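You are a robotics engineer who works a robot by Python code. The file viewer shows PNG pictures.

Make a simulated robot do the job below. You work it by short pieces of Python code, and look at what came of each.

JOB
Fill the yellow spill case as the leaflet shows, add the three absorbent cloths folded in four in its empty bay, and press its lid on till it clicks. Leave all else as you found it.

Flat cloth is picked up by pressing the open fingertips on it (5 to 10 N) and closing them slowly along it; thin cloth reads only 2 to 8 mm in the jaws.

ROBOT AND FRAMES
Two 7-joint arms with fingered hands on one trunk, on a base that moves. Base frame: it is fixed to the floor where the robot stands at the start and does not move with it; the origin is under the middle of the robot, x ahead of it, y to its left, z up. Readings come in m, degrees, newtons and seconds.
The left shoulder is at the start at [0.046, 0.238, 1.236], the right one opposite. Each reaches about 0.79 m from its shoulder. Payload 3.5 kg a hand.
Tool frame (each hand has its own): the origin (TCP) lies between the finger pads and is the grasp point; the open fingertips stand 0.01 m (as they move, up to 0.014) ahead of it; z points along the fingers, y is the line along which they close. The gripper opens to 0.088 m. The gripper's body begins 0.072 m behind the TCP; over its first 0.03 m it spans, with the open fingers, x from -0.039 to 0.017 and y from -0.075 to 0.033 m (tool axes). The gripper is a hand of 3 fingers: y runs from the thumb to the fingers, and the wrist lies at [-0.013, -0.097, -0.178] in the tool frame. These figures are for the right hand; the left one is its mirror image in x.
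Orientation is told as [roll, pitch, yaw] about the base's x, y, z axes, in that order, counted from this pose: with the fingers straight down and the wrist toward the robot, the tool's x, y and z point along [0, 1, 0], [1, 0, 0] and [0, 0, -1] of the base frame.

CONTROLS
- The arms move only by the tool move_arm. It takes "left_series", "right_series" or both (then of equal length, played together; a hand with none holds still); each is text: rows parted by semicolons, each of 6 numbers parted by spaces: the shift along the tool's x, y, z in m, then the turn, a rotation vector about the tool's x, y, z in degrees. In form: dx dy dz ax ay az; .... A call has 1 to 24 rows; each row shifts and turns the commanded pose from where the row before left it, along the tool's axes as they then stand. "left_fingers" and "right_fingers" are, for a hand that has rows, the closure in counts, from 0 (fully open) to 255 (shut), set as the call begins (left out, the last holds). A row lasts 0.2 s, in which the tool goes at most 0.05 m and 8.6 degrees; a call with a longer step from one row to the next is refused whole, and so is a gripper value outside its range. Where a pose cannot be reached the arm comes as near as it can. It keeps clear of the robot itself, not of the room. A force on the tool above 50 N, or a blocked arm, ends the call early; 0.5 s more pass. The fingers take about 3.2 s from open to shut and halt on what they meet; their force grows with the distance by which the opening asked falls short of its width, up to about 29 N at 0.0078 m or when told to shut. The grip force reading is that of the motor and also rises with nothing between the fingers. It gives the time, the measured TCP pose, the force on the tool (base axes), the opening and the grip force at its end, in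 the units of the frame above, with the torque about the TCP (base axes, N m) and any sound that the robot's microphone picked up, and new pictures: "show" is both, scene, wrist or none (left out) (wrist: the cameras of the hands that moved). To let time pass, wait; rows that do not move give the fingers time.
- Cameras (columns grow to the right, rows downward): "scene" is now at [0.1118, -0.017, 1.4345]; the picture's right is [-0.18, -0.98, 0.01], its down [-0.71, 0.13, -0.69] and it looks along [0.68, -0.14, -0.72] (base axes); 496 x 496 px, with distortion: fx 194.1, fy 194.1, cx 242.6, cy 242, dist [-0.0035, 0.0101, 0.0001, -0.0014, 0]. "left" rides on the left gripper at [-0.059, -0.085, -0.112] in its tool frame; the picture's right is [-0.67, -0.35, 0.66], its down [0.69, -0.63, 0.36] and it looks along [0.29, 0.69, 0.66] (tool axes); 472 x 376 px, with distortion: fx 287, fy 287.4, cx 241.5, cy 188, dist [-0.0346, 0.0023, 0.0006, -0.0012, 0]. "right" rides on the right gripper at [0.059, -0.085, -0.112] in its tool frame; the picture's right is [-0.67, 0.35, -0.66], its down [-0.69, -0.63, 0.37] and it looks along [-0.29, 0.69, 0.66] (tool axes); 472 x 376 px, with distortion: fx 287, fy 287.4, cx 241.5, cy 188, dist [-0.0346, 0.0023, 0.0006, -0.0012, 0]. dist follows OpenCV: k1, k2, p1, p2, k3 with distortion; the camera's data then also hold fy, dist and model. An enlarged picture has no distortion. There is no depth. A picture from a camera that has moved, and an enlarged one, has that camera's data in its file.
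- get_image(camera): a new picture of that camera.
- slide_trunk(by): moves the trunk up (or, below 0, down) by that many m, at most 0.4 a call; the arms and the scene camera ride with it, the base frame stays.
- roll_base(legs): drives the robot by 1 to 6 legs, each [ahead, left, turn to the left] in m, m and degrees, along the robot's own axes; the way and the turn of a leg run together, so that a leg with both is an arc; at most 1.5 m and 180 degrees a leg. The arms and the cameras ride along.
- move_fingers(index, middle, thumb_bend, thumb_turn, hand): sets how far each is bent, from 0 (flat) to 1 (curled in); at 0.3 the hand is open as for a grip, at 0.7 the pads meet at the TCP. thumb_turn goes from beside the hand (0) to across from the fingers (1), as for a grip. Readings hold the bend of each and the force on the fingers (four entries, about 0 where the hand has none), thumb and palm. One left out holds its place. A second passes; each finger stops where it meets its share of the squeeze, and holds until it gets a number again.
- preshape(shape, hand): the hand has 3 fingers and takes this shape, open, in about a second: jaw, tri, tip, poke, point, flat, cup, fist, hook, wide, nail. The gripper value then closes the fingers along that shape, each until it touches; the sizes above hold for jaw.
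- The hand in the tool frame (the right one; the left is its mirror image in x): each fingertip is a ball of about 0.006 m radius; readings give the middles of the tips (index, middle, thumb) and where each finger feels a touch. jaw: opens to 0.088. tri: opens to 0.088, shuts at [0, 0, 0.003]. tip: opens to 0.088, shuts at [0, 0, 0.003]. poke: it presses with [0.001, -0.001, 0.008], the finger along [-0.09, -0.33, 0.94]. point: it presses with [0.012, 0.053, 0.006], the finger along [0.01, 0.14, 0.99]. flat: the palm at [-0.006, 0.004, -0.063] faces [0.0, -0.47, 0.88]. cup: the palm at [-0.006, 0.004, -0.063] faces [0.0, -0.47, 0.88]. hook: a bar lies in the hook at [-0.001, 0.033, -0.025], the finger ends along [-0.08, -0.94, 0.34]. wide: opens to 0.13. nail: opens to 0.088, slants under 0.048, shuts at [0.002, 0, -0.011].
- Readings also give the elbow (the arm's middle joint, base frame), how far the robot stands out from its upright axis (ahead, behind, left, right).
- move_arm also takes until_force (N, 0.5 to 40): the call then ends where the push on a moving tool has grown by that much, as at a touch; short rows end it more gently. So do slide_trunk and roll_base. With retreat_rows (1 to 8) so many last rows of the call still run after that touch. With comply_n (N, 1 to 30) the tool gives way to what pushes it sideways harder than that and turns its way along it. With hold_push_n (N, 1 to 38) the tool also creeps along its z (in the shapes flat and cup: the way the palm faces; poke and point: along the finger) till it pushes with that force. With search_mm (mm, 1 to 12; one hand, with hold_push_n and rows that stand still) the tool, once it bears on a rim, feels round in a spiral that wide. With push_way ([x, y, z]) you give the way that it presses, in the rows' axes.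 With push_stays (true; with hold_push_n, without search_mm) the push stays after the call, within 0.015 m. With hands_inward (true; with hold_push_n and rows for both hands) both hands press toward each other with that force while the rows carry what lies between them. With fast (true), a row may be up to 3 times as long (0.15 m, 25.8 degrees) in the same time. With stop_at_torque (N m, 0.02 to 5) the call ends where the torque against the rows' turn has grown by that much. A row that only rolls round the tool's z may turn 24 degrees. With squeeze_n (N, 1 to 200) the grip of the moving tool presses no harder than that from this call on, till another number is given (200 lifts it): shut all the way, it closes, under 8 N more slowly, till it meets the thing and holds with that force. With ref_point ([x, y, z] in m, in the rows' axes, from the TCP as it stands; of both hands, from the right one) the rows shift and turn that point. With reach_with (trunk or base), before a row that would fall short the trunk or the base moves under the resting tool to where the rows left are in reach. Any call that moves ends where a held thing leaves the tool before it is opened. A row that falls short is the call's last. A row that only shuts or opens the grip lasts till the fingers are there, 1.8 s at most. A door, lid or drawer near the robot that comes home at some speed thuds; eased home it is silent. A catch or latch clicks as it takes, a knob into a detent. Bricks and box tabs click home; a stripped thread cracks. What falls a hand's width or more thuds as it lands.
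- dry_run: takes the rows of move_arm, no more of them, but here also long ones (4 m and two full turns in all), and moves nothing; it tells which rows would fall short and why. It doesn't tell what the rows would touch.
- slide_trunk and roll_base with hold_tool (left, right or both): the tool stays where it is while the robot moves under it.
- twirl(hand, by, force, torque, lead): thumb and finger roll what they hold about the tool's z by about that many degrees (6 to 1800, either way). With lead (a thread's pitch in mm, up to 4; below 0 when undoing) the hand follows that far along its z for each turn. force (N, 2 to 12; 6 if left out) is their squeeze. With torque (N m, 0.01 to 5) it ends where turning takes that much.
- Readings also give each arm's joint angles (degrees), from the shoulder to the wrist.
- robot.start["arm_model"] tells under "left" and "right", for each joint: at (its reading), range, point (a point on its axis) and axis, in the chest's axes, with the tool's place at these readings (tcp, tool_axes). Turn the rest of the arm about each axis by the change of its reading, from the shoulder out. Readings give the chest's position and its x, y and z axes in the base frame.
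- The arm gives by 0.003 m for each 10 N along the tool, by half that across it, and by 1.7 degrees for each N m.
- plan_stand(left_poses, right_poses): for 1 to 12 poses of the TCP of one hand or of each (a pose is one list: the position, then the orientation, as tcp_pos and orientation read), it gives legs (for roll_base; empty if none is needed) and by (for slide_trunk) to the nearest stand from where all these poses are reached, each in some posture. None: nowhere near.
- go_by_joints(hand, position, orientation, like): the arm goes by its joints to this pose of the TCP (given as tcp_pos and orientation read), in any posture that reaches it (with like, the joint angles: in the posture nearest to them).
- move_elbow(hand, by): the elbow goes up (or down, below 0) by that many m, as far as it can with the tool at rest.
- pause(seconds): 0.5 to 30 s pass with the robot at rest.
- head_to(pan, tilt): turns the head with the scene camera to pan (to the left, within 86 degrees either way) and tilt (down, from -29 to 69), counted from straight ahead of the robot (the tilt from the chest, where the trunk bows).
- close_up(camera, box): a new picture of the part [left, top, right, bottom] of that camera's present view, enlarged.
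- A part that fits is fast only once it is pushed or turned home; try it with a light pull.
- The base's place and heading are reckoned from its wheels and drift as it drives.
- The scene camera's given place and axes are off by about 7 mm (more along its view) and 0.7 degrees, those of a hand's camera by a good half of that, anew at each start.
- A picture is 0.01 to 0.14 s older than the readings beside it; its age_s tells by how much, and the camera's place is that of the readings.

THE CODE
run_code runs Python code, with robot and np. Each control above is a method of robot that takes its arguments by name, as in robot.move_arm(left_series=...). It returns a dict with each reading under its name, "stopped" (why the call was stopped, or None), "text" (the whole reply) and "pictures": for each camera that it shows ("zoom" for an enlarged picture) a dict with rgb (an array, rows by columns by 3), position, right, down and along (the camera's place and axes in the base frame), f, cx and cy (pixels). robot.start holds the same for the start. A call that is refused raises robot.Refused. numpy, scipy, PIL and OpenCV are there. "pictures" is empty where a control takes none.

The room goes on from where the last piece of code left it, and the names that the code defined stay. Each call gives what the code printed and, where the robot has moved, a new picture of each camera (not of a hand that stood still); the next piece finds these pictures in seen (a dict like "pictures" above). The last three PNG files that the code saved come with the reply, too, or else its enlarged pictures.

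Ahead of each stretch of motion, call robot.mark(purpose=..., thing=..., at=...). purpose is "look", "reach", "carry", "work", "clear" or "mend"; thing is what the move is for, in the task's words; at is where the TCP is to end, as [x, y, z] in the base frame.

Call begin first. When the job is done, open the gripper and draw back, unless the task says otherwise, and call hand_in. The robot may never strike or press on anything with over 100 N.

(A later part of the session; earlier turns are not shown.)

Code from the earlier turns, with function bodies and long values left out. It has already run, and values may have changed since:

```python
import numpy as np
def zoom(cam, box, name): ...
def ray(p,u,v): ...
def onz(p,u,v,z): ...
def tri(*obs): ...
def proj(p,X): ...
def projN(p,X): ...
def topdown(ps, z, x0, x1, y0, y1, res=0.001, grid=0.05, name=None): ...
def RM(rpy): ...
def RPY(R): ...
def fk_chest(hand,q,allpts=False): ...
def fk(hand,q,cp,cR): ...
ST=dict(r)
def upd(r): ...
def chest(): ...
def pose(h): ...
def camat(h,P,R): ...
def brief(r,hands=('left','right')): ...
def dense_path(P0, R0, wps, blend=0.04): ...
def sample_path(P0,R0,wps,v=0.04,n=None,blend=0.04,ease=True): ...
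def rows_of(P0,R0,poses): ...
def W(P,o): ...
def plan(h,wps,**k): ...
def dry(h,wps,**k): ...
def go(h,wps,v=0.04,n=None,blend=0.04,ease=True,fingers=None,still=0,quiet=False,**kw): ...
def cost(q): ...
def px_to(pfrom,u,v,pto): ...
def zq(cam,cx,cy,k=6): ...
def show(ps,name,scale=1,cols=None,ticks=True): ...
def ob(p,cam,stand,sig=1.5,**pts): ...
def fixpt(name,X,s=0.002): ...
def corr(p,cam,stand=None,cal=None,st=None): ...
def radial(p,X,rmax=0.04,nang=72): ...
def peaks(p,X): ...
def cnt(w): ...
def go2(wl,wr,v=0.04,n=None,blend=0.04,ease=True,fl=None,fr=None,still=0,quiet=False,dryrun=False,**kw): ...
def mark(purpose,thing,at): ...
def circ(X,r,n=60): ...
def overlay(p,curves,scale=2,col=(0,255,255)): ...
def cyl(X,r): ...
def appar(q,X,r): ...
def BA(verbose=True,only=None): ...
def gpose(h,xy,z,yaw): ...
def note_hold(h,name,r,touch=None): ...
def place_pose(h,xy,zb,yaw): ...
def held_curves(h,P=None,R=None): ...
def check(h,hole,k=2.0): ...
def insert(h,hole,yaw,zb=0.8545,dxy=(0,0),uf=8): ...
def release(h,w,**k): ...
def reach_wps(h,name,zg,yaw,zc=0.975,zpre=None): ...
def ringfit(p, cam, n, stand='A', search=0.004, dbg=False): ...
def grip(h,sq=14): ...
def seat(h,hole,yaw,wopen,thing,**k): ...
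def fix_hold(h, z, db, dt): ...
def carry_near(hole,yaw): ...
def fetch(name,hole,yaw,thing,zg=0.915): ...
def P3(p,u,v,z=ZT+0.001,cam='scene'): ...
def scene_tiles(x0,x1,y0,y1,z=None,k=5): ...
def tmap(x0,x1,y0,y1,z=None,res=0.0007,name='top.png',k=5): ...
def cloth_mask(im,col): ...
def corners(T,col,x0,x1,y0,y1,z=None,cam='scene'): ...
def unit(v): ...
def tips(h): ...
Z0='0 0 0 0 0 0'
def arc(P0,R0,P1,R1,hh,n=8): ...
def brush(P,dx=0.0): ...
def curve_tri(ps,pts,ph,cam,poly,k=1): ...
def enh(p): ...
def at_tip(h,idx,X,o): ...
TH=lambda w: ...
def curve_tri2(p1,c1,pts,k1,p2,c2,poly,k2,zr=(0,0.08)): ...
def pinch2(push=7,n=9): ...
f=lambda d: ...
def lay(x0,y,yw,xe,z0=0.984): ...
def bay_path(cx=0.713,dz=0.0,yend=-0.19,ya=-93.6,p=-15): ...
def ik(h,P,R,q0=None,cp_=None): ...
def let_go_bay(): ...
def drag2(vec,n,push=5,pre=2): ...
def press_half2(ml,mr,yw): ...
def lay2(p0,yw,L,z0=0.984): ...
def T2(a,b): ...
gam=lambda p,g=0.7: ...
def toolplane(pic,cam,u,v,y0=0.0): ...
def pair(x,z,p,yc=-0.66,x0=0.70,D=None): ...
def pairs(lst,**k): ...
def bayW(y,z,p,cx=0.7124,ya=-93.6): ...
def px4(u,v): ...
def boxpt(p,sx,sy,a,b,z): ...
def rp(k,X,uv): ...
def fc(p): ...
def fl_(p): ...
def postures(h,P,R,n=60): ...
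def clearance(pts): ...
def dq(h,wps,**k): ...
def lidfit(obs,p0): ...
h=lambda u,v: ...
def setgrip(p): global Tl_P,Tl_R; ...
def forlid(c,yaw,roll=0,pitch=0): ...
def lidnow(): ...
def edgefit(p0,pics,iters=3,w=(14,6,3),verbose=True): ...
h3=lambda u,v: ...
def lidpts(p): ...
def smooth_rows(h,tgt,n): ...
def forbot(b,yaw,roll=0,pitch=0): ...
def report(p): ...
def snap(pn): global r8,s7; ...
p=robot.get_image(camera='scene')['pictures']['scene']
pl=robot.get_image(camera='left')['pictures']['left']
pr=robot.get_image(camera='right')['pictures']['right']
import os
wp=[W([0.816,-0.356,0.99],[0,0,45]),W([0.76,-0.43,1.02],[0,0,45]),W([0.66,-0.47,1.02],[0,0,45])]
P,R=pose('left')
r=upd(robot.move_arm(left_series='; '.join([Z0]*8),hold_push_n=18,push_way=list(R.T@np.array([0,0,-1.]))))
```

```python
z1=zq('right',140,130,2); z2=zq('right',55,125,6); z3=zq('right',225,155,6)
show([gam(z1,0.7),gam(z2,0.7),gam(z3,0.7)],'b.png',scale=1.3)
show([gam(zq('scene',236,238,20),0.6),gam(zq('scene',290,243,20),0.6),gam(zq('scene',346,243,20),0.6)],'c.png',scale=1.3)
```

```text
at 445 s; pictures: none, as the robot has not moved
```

View /workdir/runs/start0/b.png

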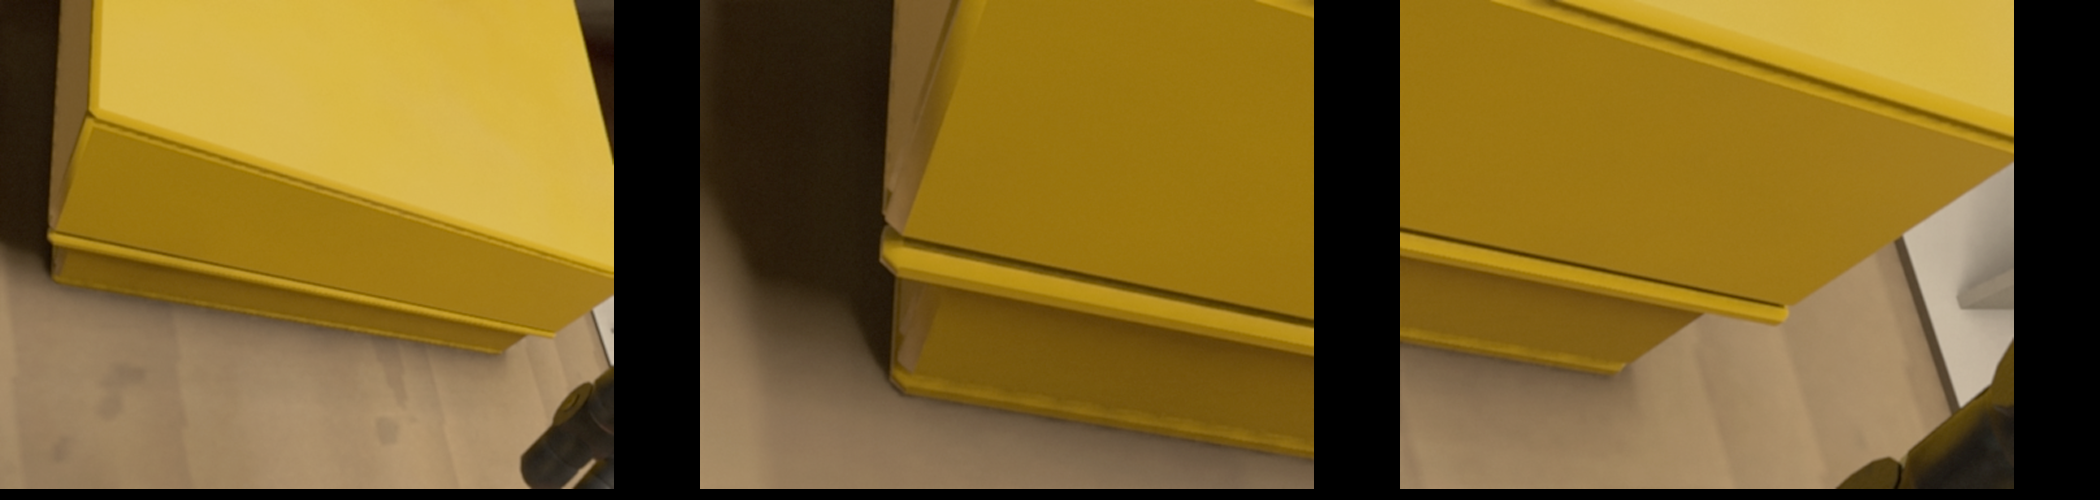

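View /workdir/runs/start0/c.png

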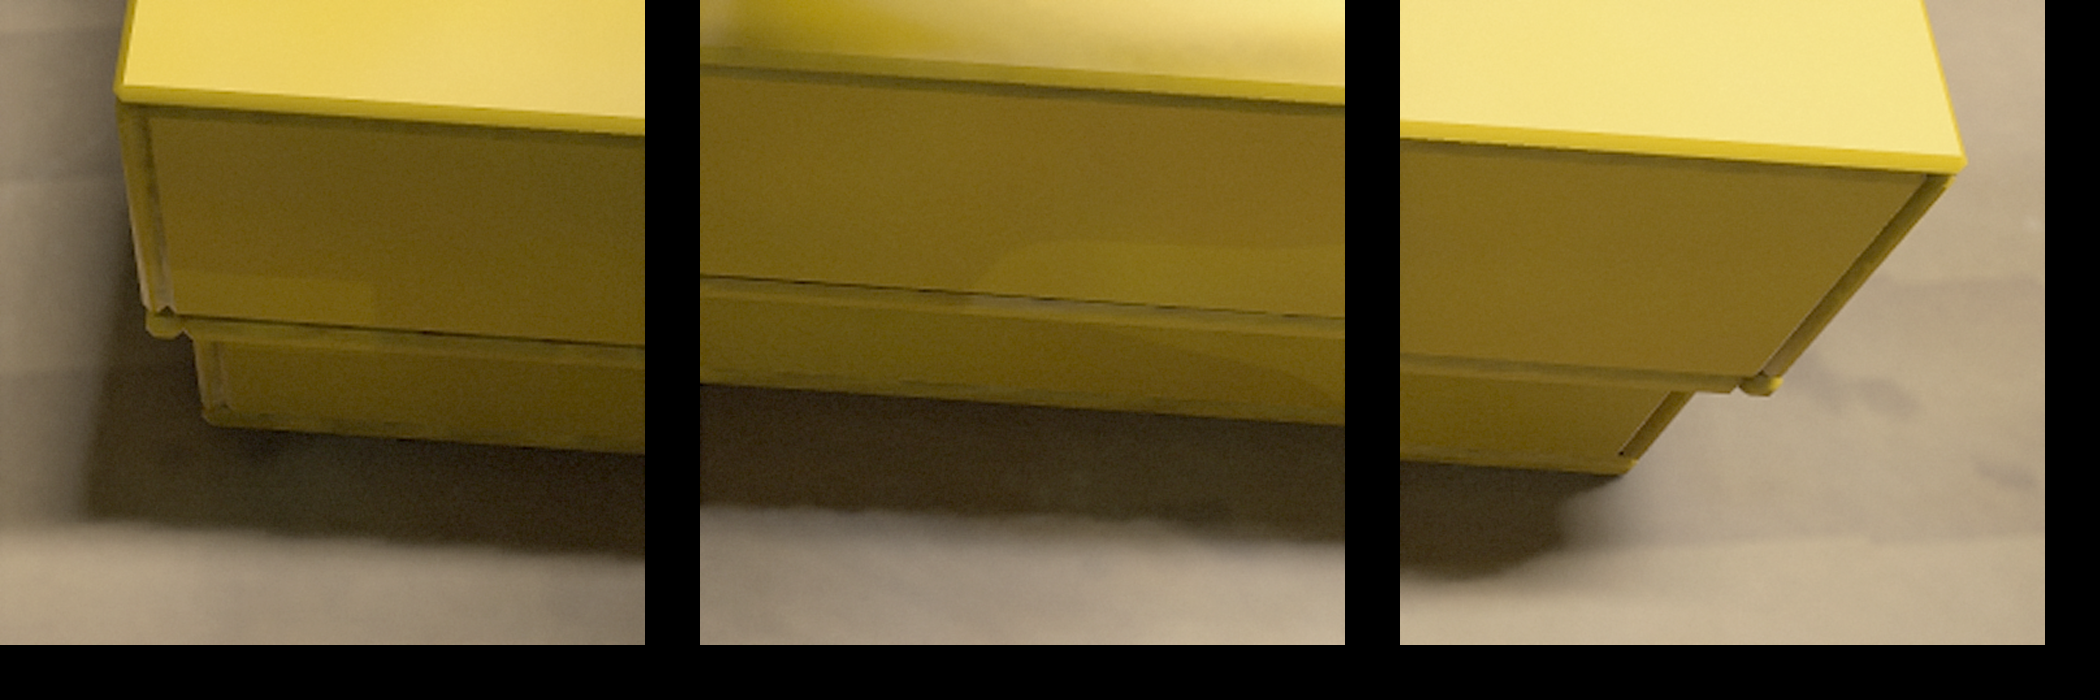

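```python
P,R=pose('left')
mark('work','lid',P-[0,0,0.004])
r=upd(robot.move_arm(left_series='; '.join([Z0]*12),hold_push_n=32,push_way=list(R.T@np.array([0,0,-1.]))))
print(r['text'])
z2=zq('right',55,125,6); z3=zq('right',225,155,6)
show([gam(z2,0.7),gam(z3,0.7),gam(zq('scene',236,238,20),0.6),gam(zq('scene',346,243,20),0.6)],'b2.png',scale=1)
```

```text
t: 447.3
left_tcp_pos: [0.72, -0.1542, 0.9579]
left_orientation: [-6.9, -1.7, 11.1]
left_ft_force: [1.3, 0.6, 26.8]
left_mean force: [2.71, -0.98, 26.22]
left_wrist_torque: [-0.07, 0.02, -0.16]
left_opening: 0.0
left_grip_force: 29.6
left_shape: jaw
left_bend: [0.73, 0.73, 0.77, 1.0]
left_finger forces: [39.5, 24.7, 0.0, 0.0, 2.1, 0.0]
left_fingertips: [[-0.0045, -0.002, 0.0013], [0.0104, -0.0001, 0.0004], [0.0015, 0.003, -0.0003]]
left_touch: [[-0.0023, -0.0002, 0.0019], [0.0092, -0.0012, 0.0014], [-0.0017, -0.0032, -0.0256]]
left_joint angles: [86.2, 1.9, -80.1, 59.1, 68.4, -87.0, 121.7]
left_elbow: [0.506, 0.122, 1.185]
right_tcp_pos: [0.6601, -0.4707, 1.02]
right_orientation: [0.0, -0.1, 44.9]
right_ft_force: [-1.5, -0.1, 0.5]
right_mean force: [-1.54, 0.01, 0.43]
right_wrist_torque: [0.02, -0.21, -0.05]
right_opening: 0.0202
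right_grip_force: 0.0
right_shape: jaw
right_bend: [0.61, 0.6, 0.61, 1.0]
right_finger forces: [0.0, 0.1, 0.0, 0.0, 0.0, 0.0]
right_fingertips: [[0.005, 0.0147, 0.004], [-0.009, 0.016, 0.004], [0.0004, -0.018, 0.0027]]
right_joint angles: [59.4, 93.0, -71.0, 84.0, 147.7, -56.2, -41.6]
right_elbow: [0.324, -0.539, 1.276]
left joints allow a turn about the tool's z of: [60.0, -20.0]
trunk travel left (down, up): [-0.306, 0.149]
robot x, y, heading: [0.1809, -0.0164, 0.5]
stands out: [0.58, 0.25, 0.31, 0.6]
chest position: [0.1666, -0.0204, 1.2308]
chest axes: [[0.9982, 0.0111, -0.0594], [-0.011, 0.9999, 0.0016], [0.0595, -0.001, 0.9982]]
head pan, tilt: [0.0, 54.9]
heard: snap
at 447 s; pictures: scene, b2.png
```

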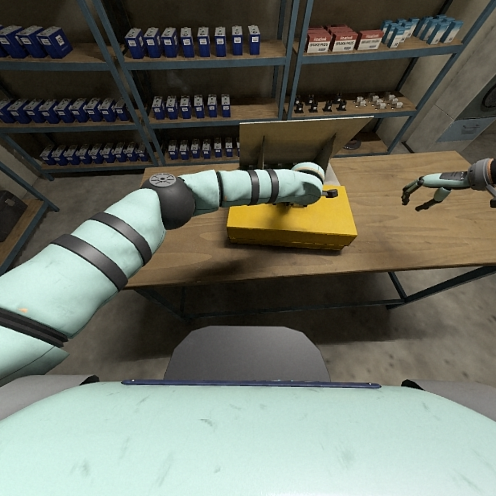

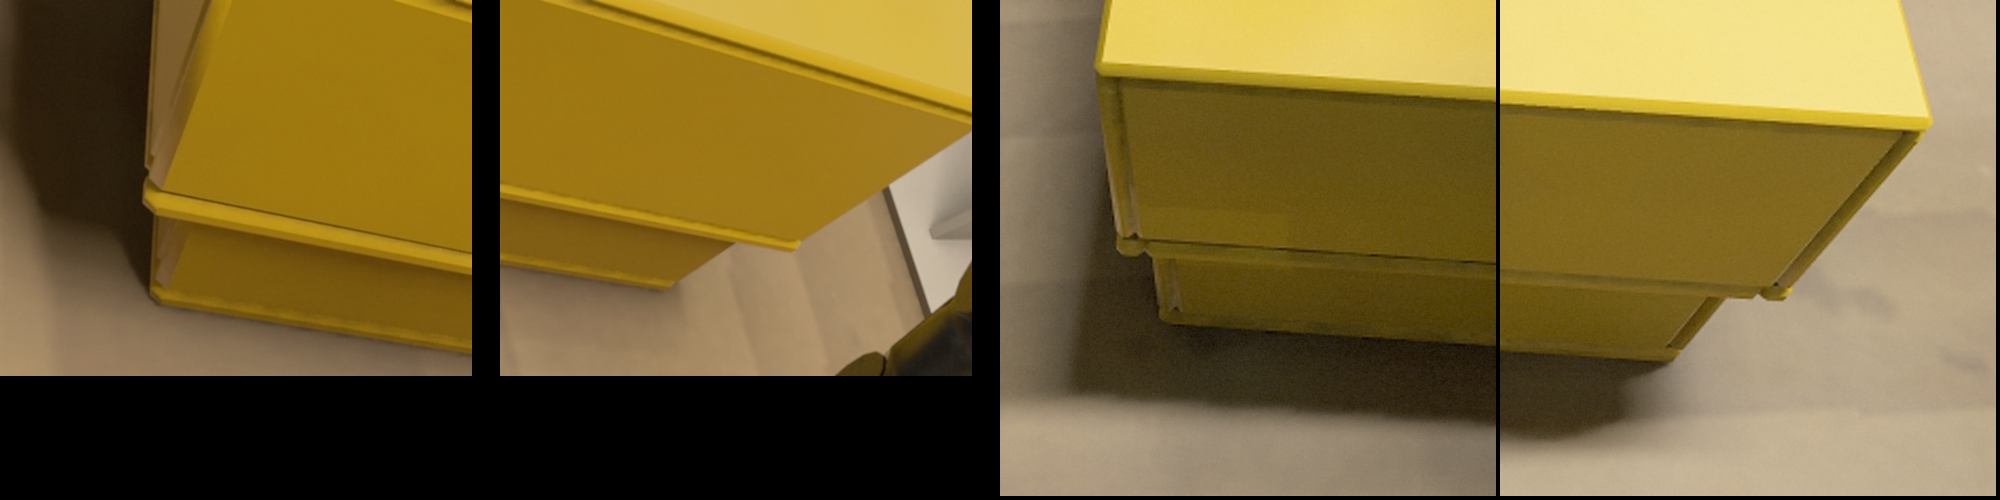

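```python
show([gam(zq('scene',236,238,20),0.6),gam(zq('scene',290,243,20),0.6),gam(zq('scene',346,243,20),0.6)],'c2.png',scale=1.3)
print({k:v for k,v in r.items() if 'heard' in k or 'sound' in k})
```

```text
{'heard': 'snap'}
at 447 s; pictures: none, as the robot has not moved
```

View /workdir/runs/start0/c2.png

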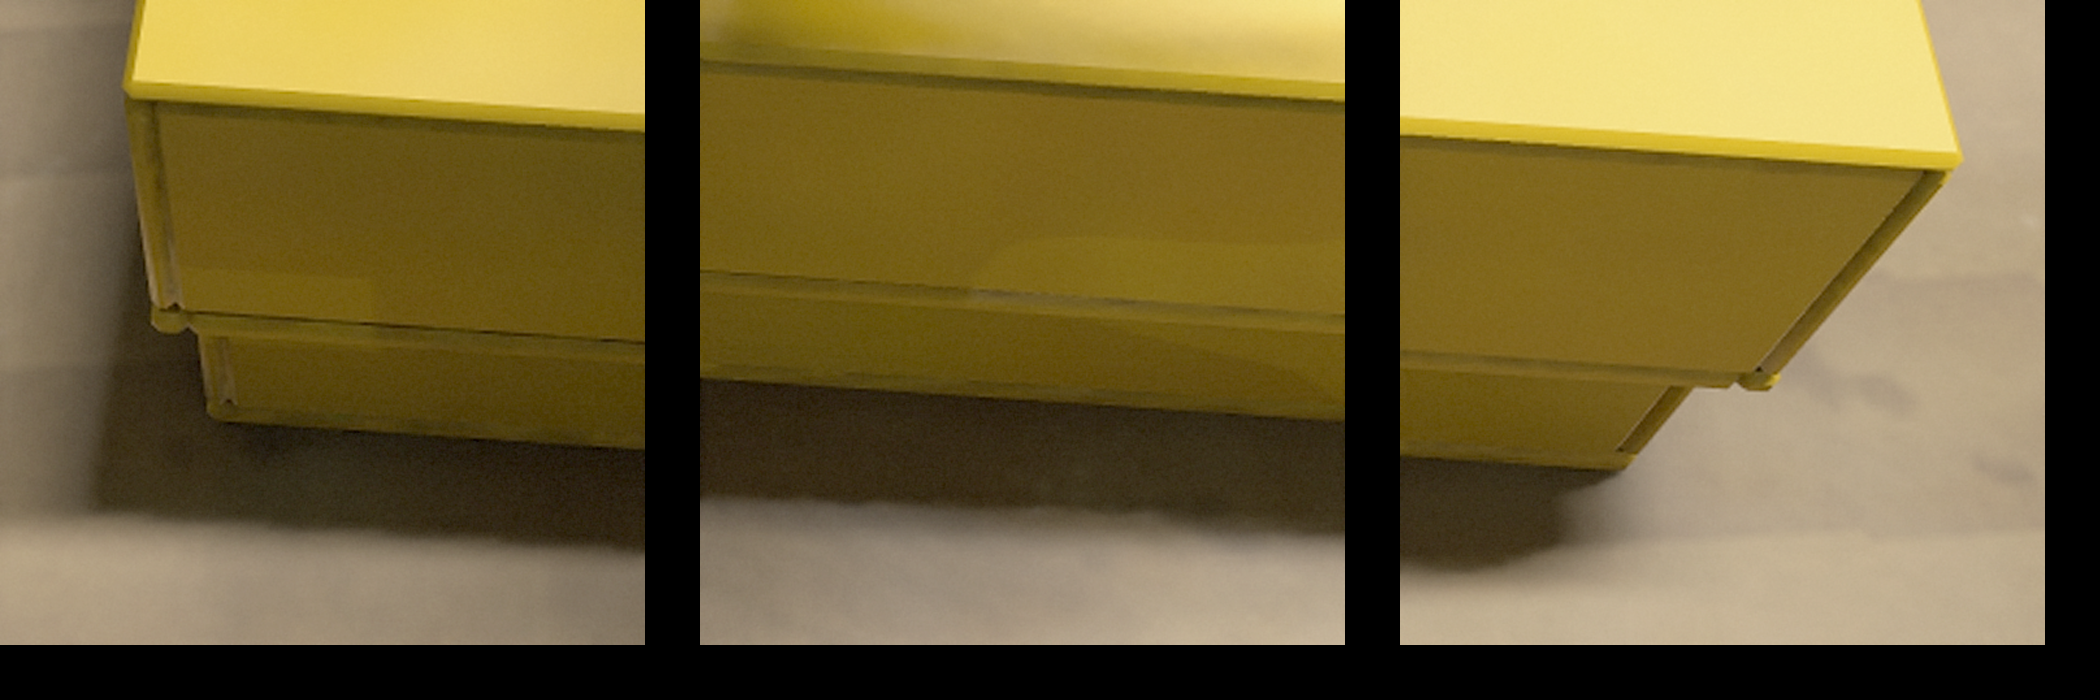

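```python
P,R=pose('left')
up=R.T@np.array([0,0,1.])
row=lambda d:'%.5f %.5f %.5f 0 0 0'%tuple(up*d)
mark('work','lid handle',P+[0,0,0.02])
r=upd(robot.move_arm(left_series='; '.join([row(0.004)]*3)))
brief(r,('left',))
r=upd(robot.move_arm(left_series='; '.join([row(0.0015)]*16),until_force=6))
brief(r,('left',)); print(r.get('heard'))
z2=zq('right',55,125,6); z3=zq('right',225,155,6)
show([gam(z2,0.7),gam(z3,0.7),gam(zq('scene',236,238,20),0.6),gam(zq('scene',346,243,20),0.6)],'b3.png',scale=1)
```

```text
t=448.3 stop=None
 left P=[0.7194, -0.1542, 0.9585] O=[-6.7, -1.2, 11.1] F=[-1.8, 2.3, 2.1] T=[-0.06, 0.05, -0.18] open=0.0 grip=29.2 ff=[3.7, 0.0, 0.1, 0.0, 2.3, 0.0] q=[86.3, 2.4, -79.8, 60.4, 69.1, -88.1, 122.4]
 base=[0.1809, -0.0164, 0.5] chest=[0.1703, -0.021, 1.2306]
 extra={'left_touch': [[-0.0057, 0.0074, -0.0236], None, [-0.0022, -0.0043, -0.0249]], "left joints allow a turn about the tool's z of": [60.0, -20.0]}
t=449.9 stop=stopped in row 5 (left hand): the force on the tool changed by as much as was asked; the commanded pose now lies on the row's line, as far along as the tool got
 left P=[0.7192, -0.1545, 0.9598] O=[-6.9, -1.2, 11.1] F=[-2.0, 1.5, -6.2] T=[-0.14, -0.12, -0.05] open=0.0 grip=29.2 ff=[4.6, 0.0, 0.0, 0.0, 4.7, 0.0] q=[86.3, 2.6, -79.6, 61.0, 69.0, -88.5, 122.7]
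 base=[0.1809, -0.0164, 0.5] chest=[0.1713, -0.0212, 1.2307]
 extra={'left_touch': [[-0.0065, 0.008, -0.0229], None, [-0.0022, -0.0035, -0.0232]], "left joints allow a turn about the tool's z of": [110.0, -20.0], 'stopped in row 5 (left hand)': "the force on the tool changed by as much as was asked; the commanded pose now lies on the row's line, as far along as the tool got"}
None
at 450 s; pictures: scene, b3.png
```

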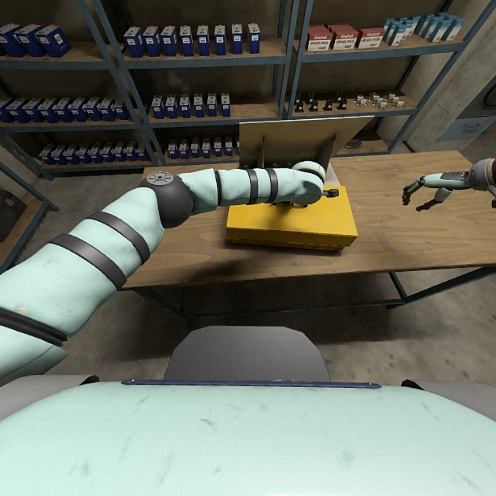

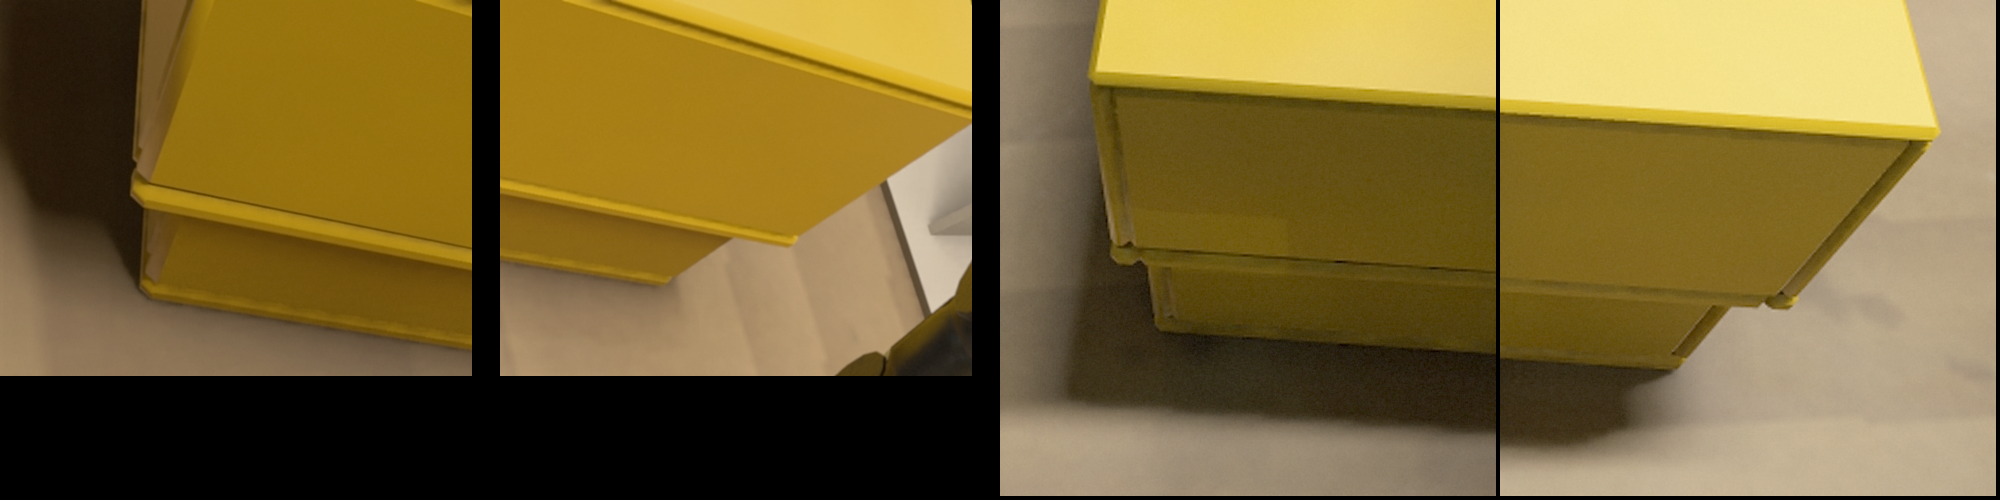

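```python
r=upd(robot.move_arm(left_series='; '.join([row(0.0012)]*3)))
brief(r,('left',)); print(r.get('heard'))
z2=zq('right',55,125,6); z3=zq('right',225,155,6)
show([gam(z2,0.7),gam(z3,0.7),gam(zq('scene',236,238,20),0.6),gam(zq('scene',346,243,20),0.6)],'b4.png',scale=1)
```

```text
t=450.7 stop=None
 left P=[0.7192, -0.1545, 0.9605] O=[-6.8, -1.1, 11.1] F=[-0.8, 1.8, -11.3] T=[-0.08, 0.03, 0.03] open=0.0 grip=29.3 ff=[6.2, 0.1, 0.0, 0.0, 7.2, 0.1] q=[86.3, 2.8, -79.5, 61.4, 69.2, -88.9, 123.0]
 base=[0.1809, -0.0164, 0.5] chest=[0.1723, -0.0216, 1.2306]
 extra={'left_touch': [[-0.0059, 0.0077, -0.0223], None, [-0.0019, -0.0033, -0.0232]], "left joints allow a turn about the tool's z of": [110.0, -30.0]}
None
at 451 s; pictures: scene, b4.png
```

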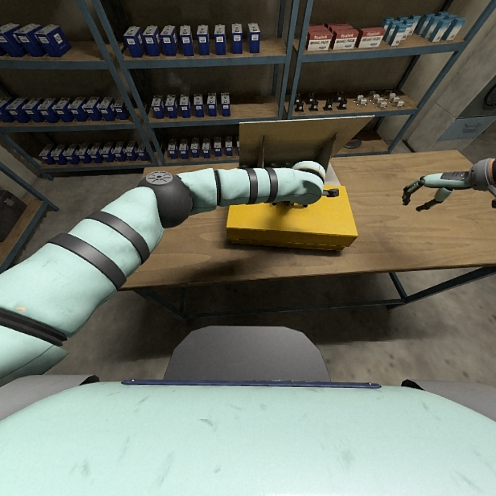

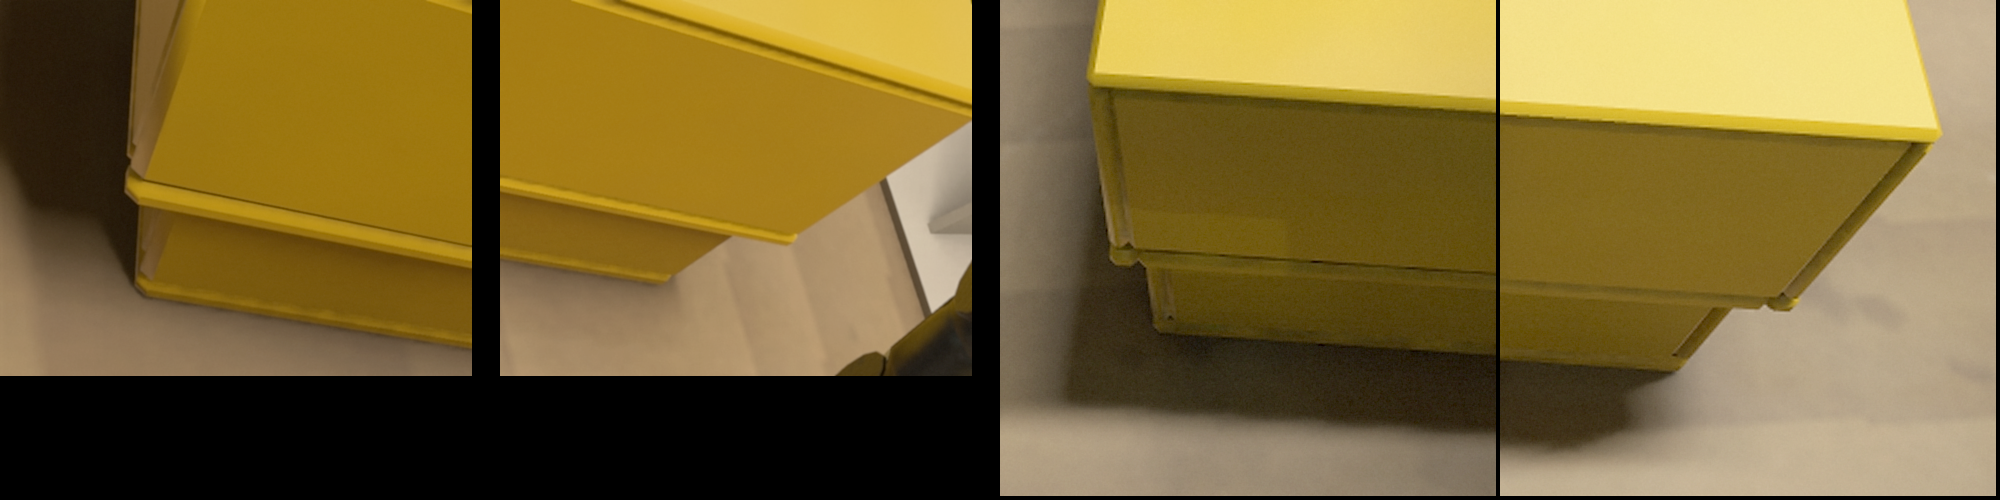

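```python
endL=[0.52,0.12,1.06]; endR=[0.54,-0.45,1.05]
mark('clear','lid handle',endL)
r=upd(robot.move_arm(left_series='; '.join([row(-0.0015)]*2+[Z0]*5),left_fingers=cnt(0.05)))
brief(r,('left',))
P,R=pose('left')
wl=[W([P[0],P[1],1.035],R),W([0.64,-0.06,1.06],[-3,0,5]),W(endL,[0,0,0])]
wr=[W(endR,[0,0,30])]
print(dq('left',wl)); print(dq('right',wr))
```

```text
t=452.6 stop=None
 left P=[0.7191, -0.1537, 0.9615] O=[-6.9, -1.3, 11.1] F=[-1.3, 0.8, 3.8] T=[-0.04, 0.0, -0.1] open=0.0512 grip=0.1 ff=[0.0, 0.8, 0.0, 0.0, 1.6, 0.0] q=[86.3, 2.7, -79.4, 60.9, 69.1, -88.6, 122.5]
 base=[0.1809, -0.0164, 0.5] chest=[0.17, -0.021, 1.2307]
 extra={'left_mean force': [-1.74, 0.79, 2.29], 'left_touch': [None, [0.0125, 0.034, 0.0104], [0.0042, -0.0341, 0.0084]], 'right_mean force': [-0.93, -0.24, 0.3], "left joints allow a turn about the tool's z of": [110.0, -20.0]}
left hand would fall short: row 22, 23, 24 (row 22: joint 4 at its end (1 is at the shoulder); short by 0.006 m and 0.0 degrees; the last pose is in reach with the trunk moved by -0.05 m; with reach_with the robot looks for a place from which the rows are in reach)
every row is in reach
at 453 s; pictures: scene, left
```

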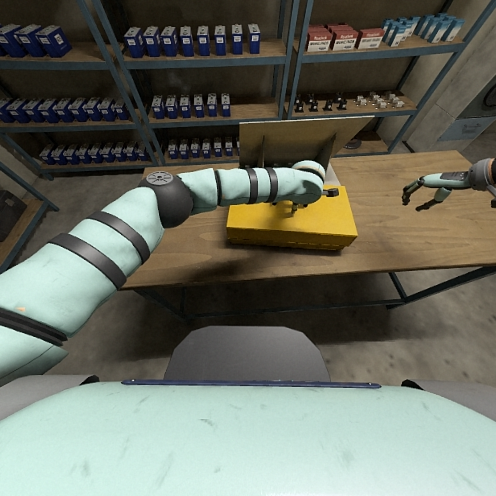

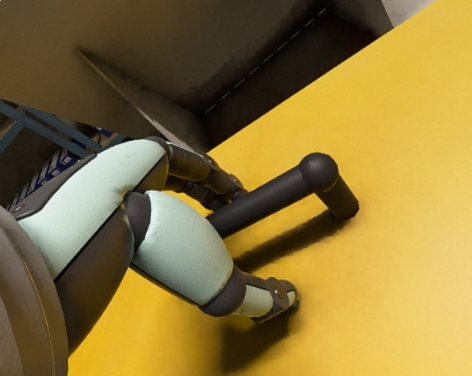

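```python
endL=[0.60,0.16,1.04]; endR=[0.60,-0.48,1.04]
wl=[W([P[0],P[1],1.04],R),W([0.66,-0.04,1.05],[-3,0,3]),W(endL,[0,0,-10])]
wr=[W(endR,[0,0,40])]
a=dq('left',wl); b=dq('right',wr); print(a,b)
if 'every row' in a and 'every row' in b:
    mark('clear','lid handle',endL)
    r=go2(wl,wr,v=0.035,blend=0.03,fl=0,fr=0)
    print(r.get('heard'))
```

```text
every row is in reach every row is in reach
t=456.5 stop=None
 left P=[0.601, 0.1601, 1.0386] O=[0.1, 0.1, -10.0] F=[-0.9, 1.7, 0.5] T=[-0.23, 0.0, -0.11] open=0.082 grip=0.1 ff=[0.0, 0.1, 0.1, 0.0, 0.0, 0.1] q=[70.1, 72.3, -67.1, 133.6, 76.2, -84.8, 97.8]
 right P=[0.6, -0.4796, 1.0404] O=[0.0, 0.0, 39.9] F=[0.0, 0.5, -0.7] T=[0.0, -0.01, 0.03] open=0.0813 grip=0.0 ff=[0.0, 0.0, 0.0, 0.0, 0.1, 0.1] q=[54.7, 107.4, -70.7, 99.1, 149.2, -48.3, -41.4]
 base=[0.1809, -0.0164, 0.5] chest=[0.1691, -0.0192, 1.2311]
 extra={"left joints allow a turn about the tool's z of": [140.0, -50.0], "right joints allow a turn about the tool's z of": [20.0, -60.0]}
None
at 457 s; pictures: scene, right, left
```

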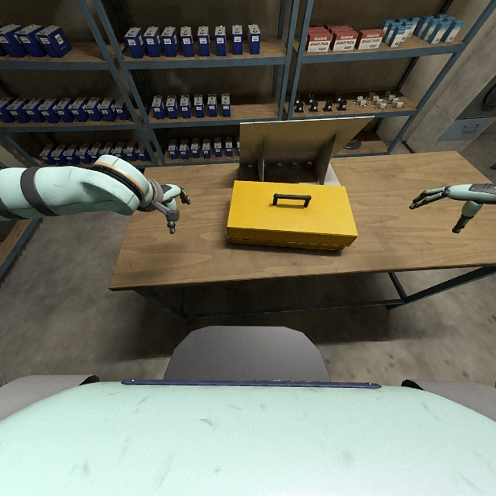

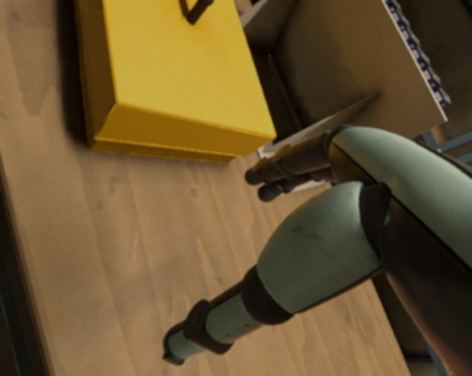

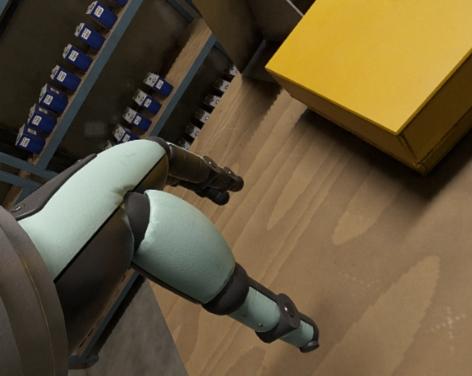

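```python
show([gam(zq('left',360,120,3),0.6),gam(zq('left',415,160,6),0.6),gam(zq('right',160,140,3),0.7),zq('scene',292,205,3)],'f1.png',cols=4)
show([robot.start['pictures']['scene'],robot.get_image(camera='scene')['pictures']['scene']],'f2.png',scale=1.8)
```

```text
at 460 s; pictures: f1.png, f2.png
```

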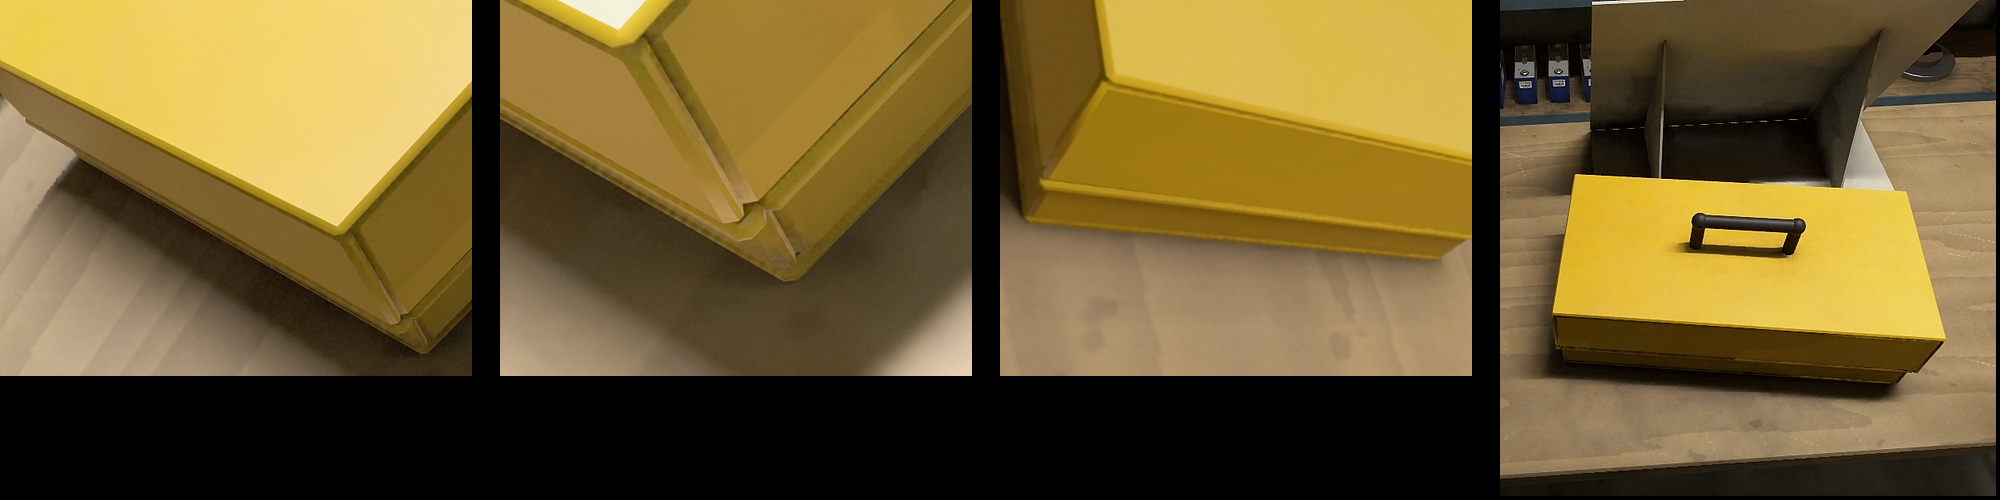

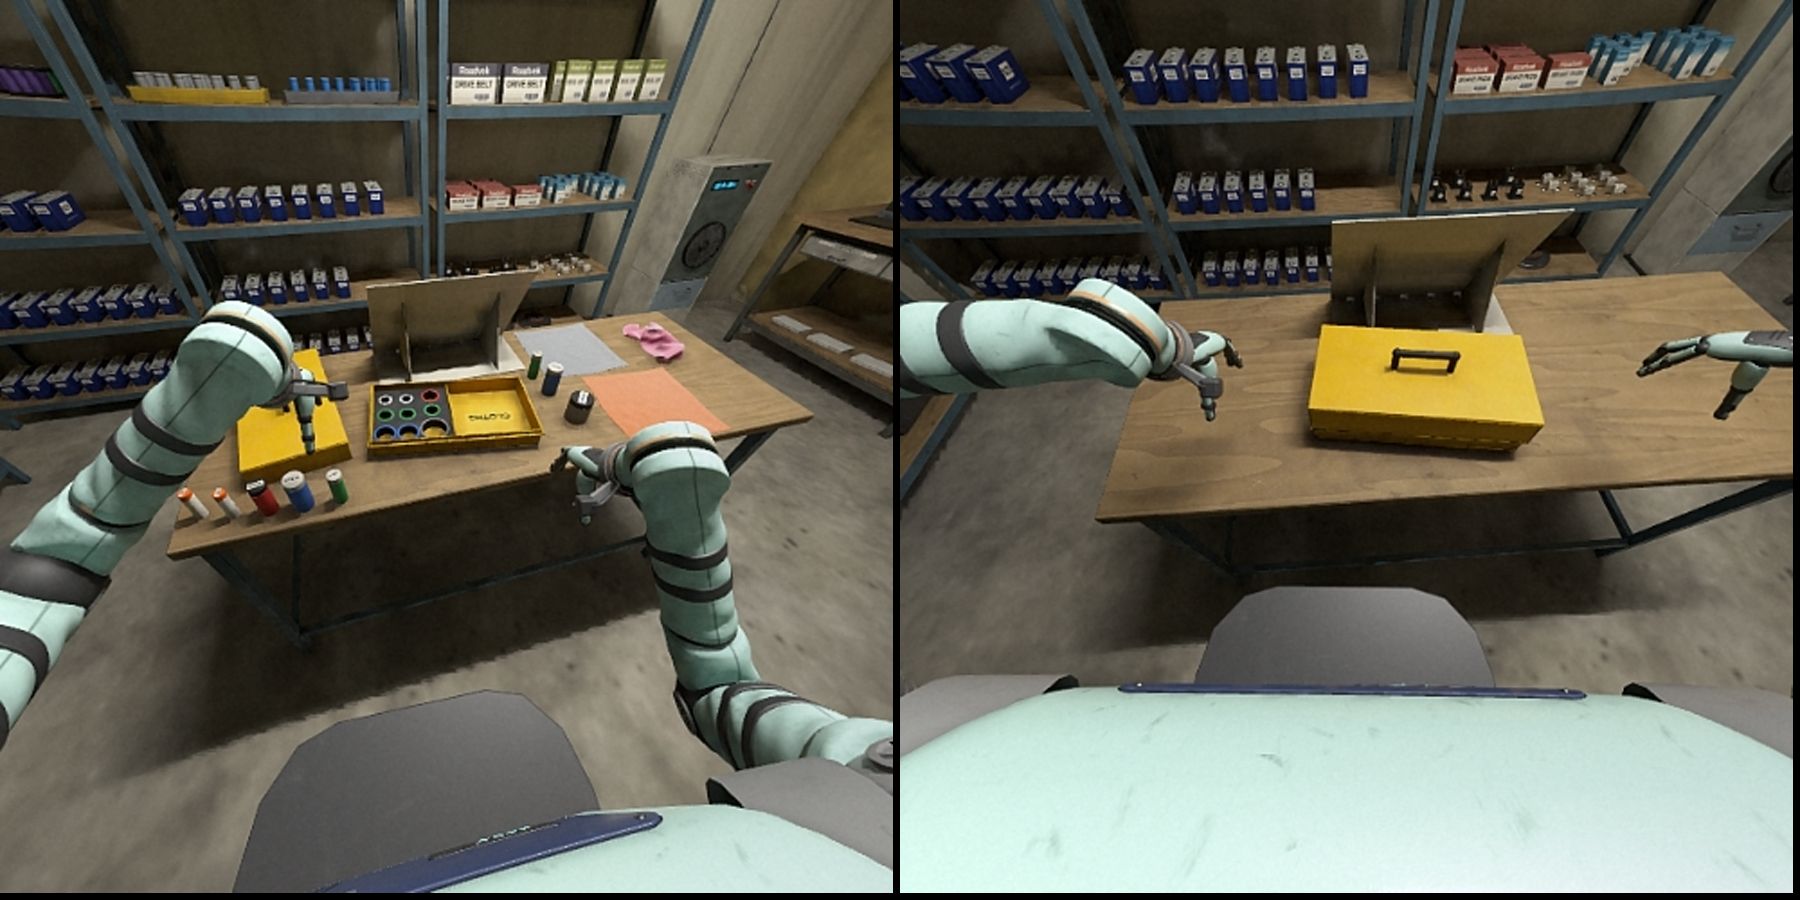

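View /workdir/runs/start0/f1.png

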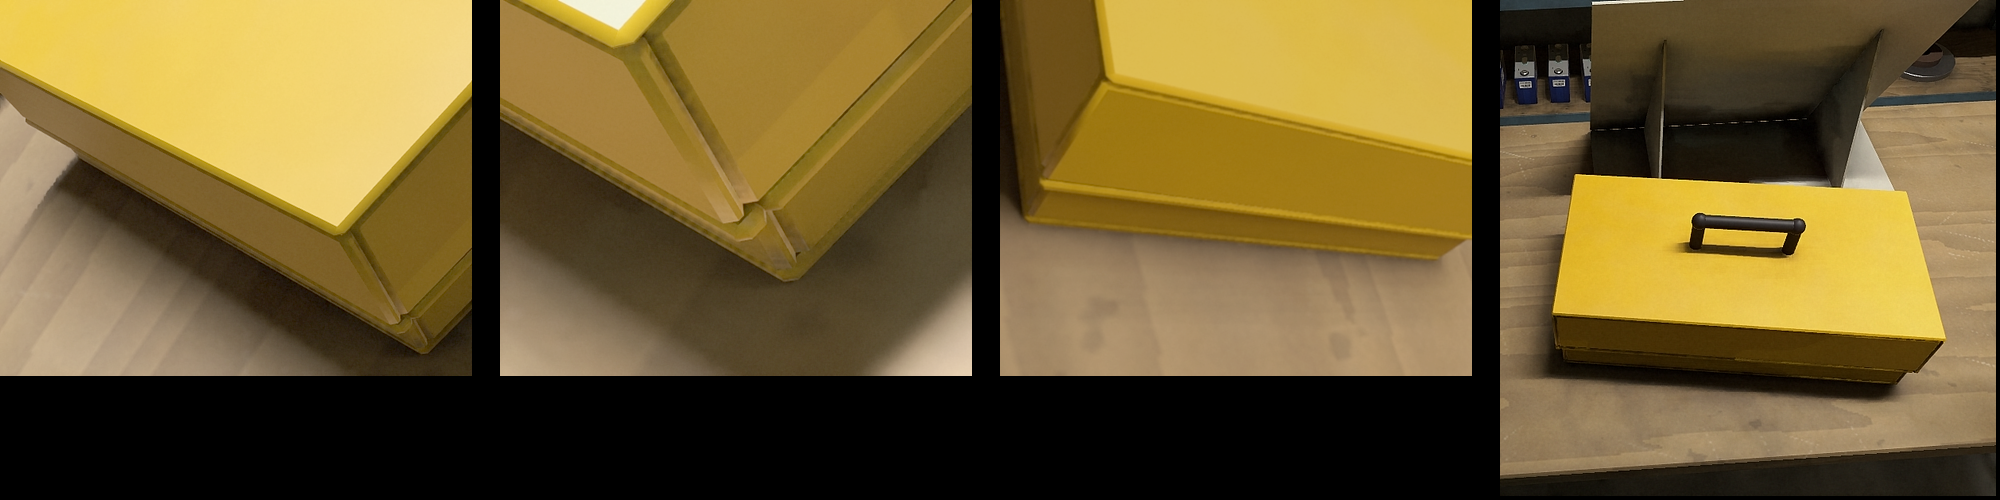

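View /workdir/runs/start0/f2.png

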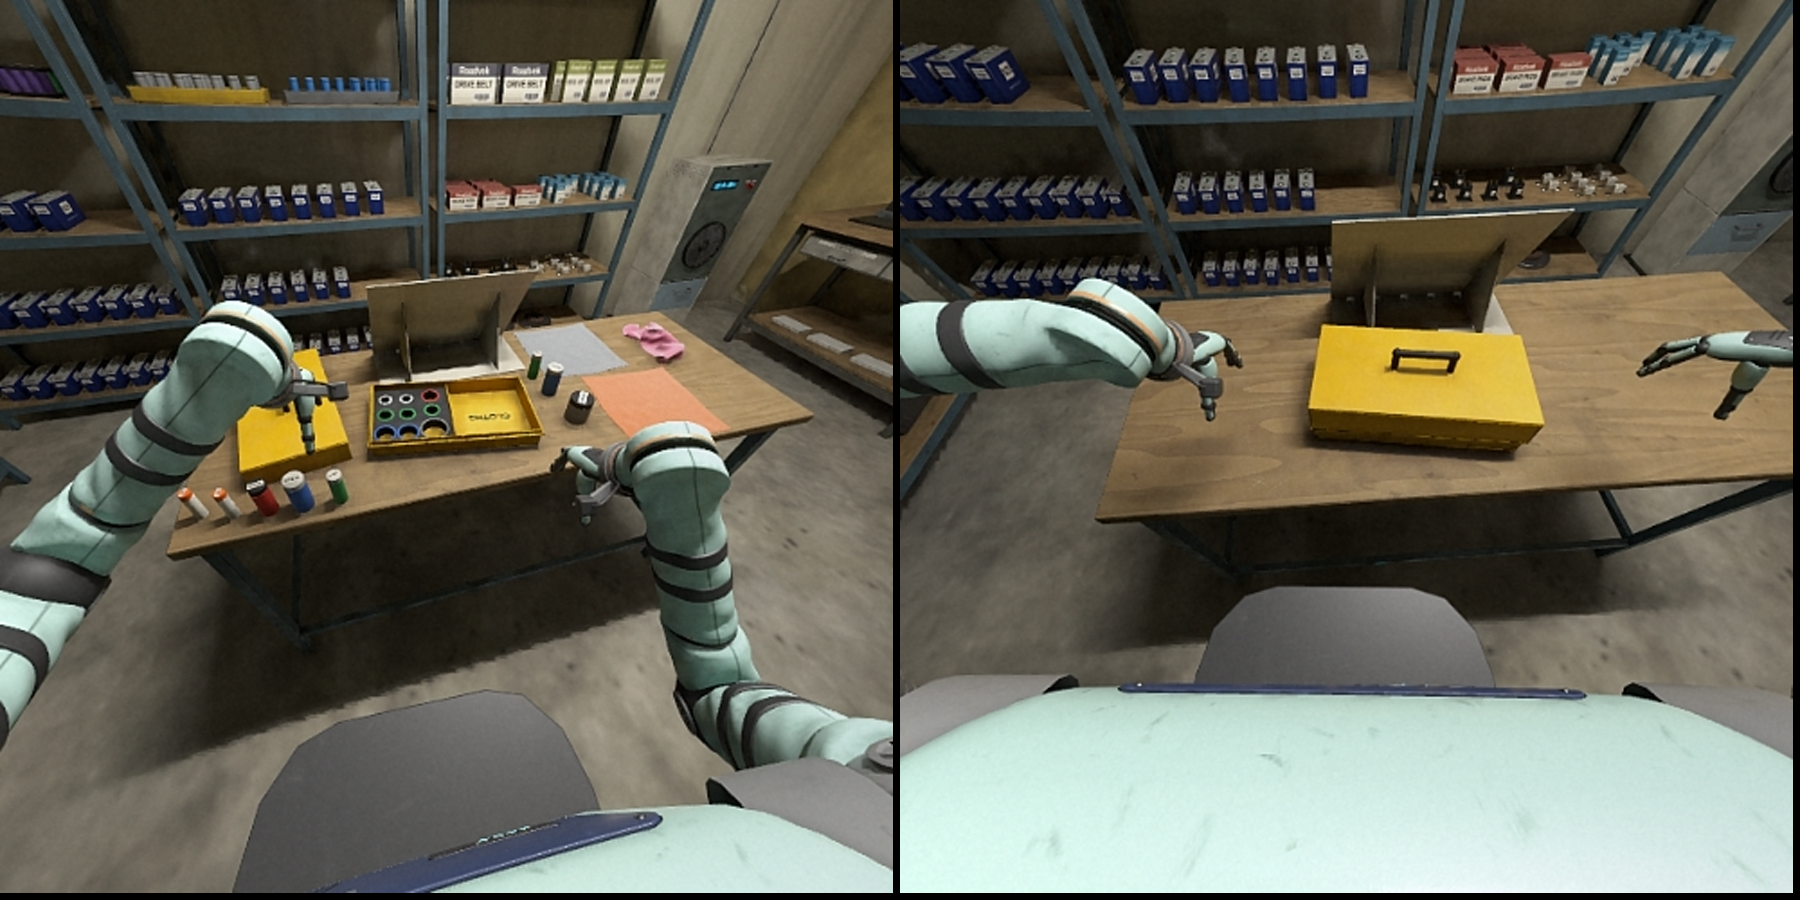

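Request:
hand_in()

```text
Handed in.
```

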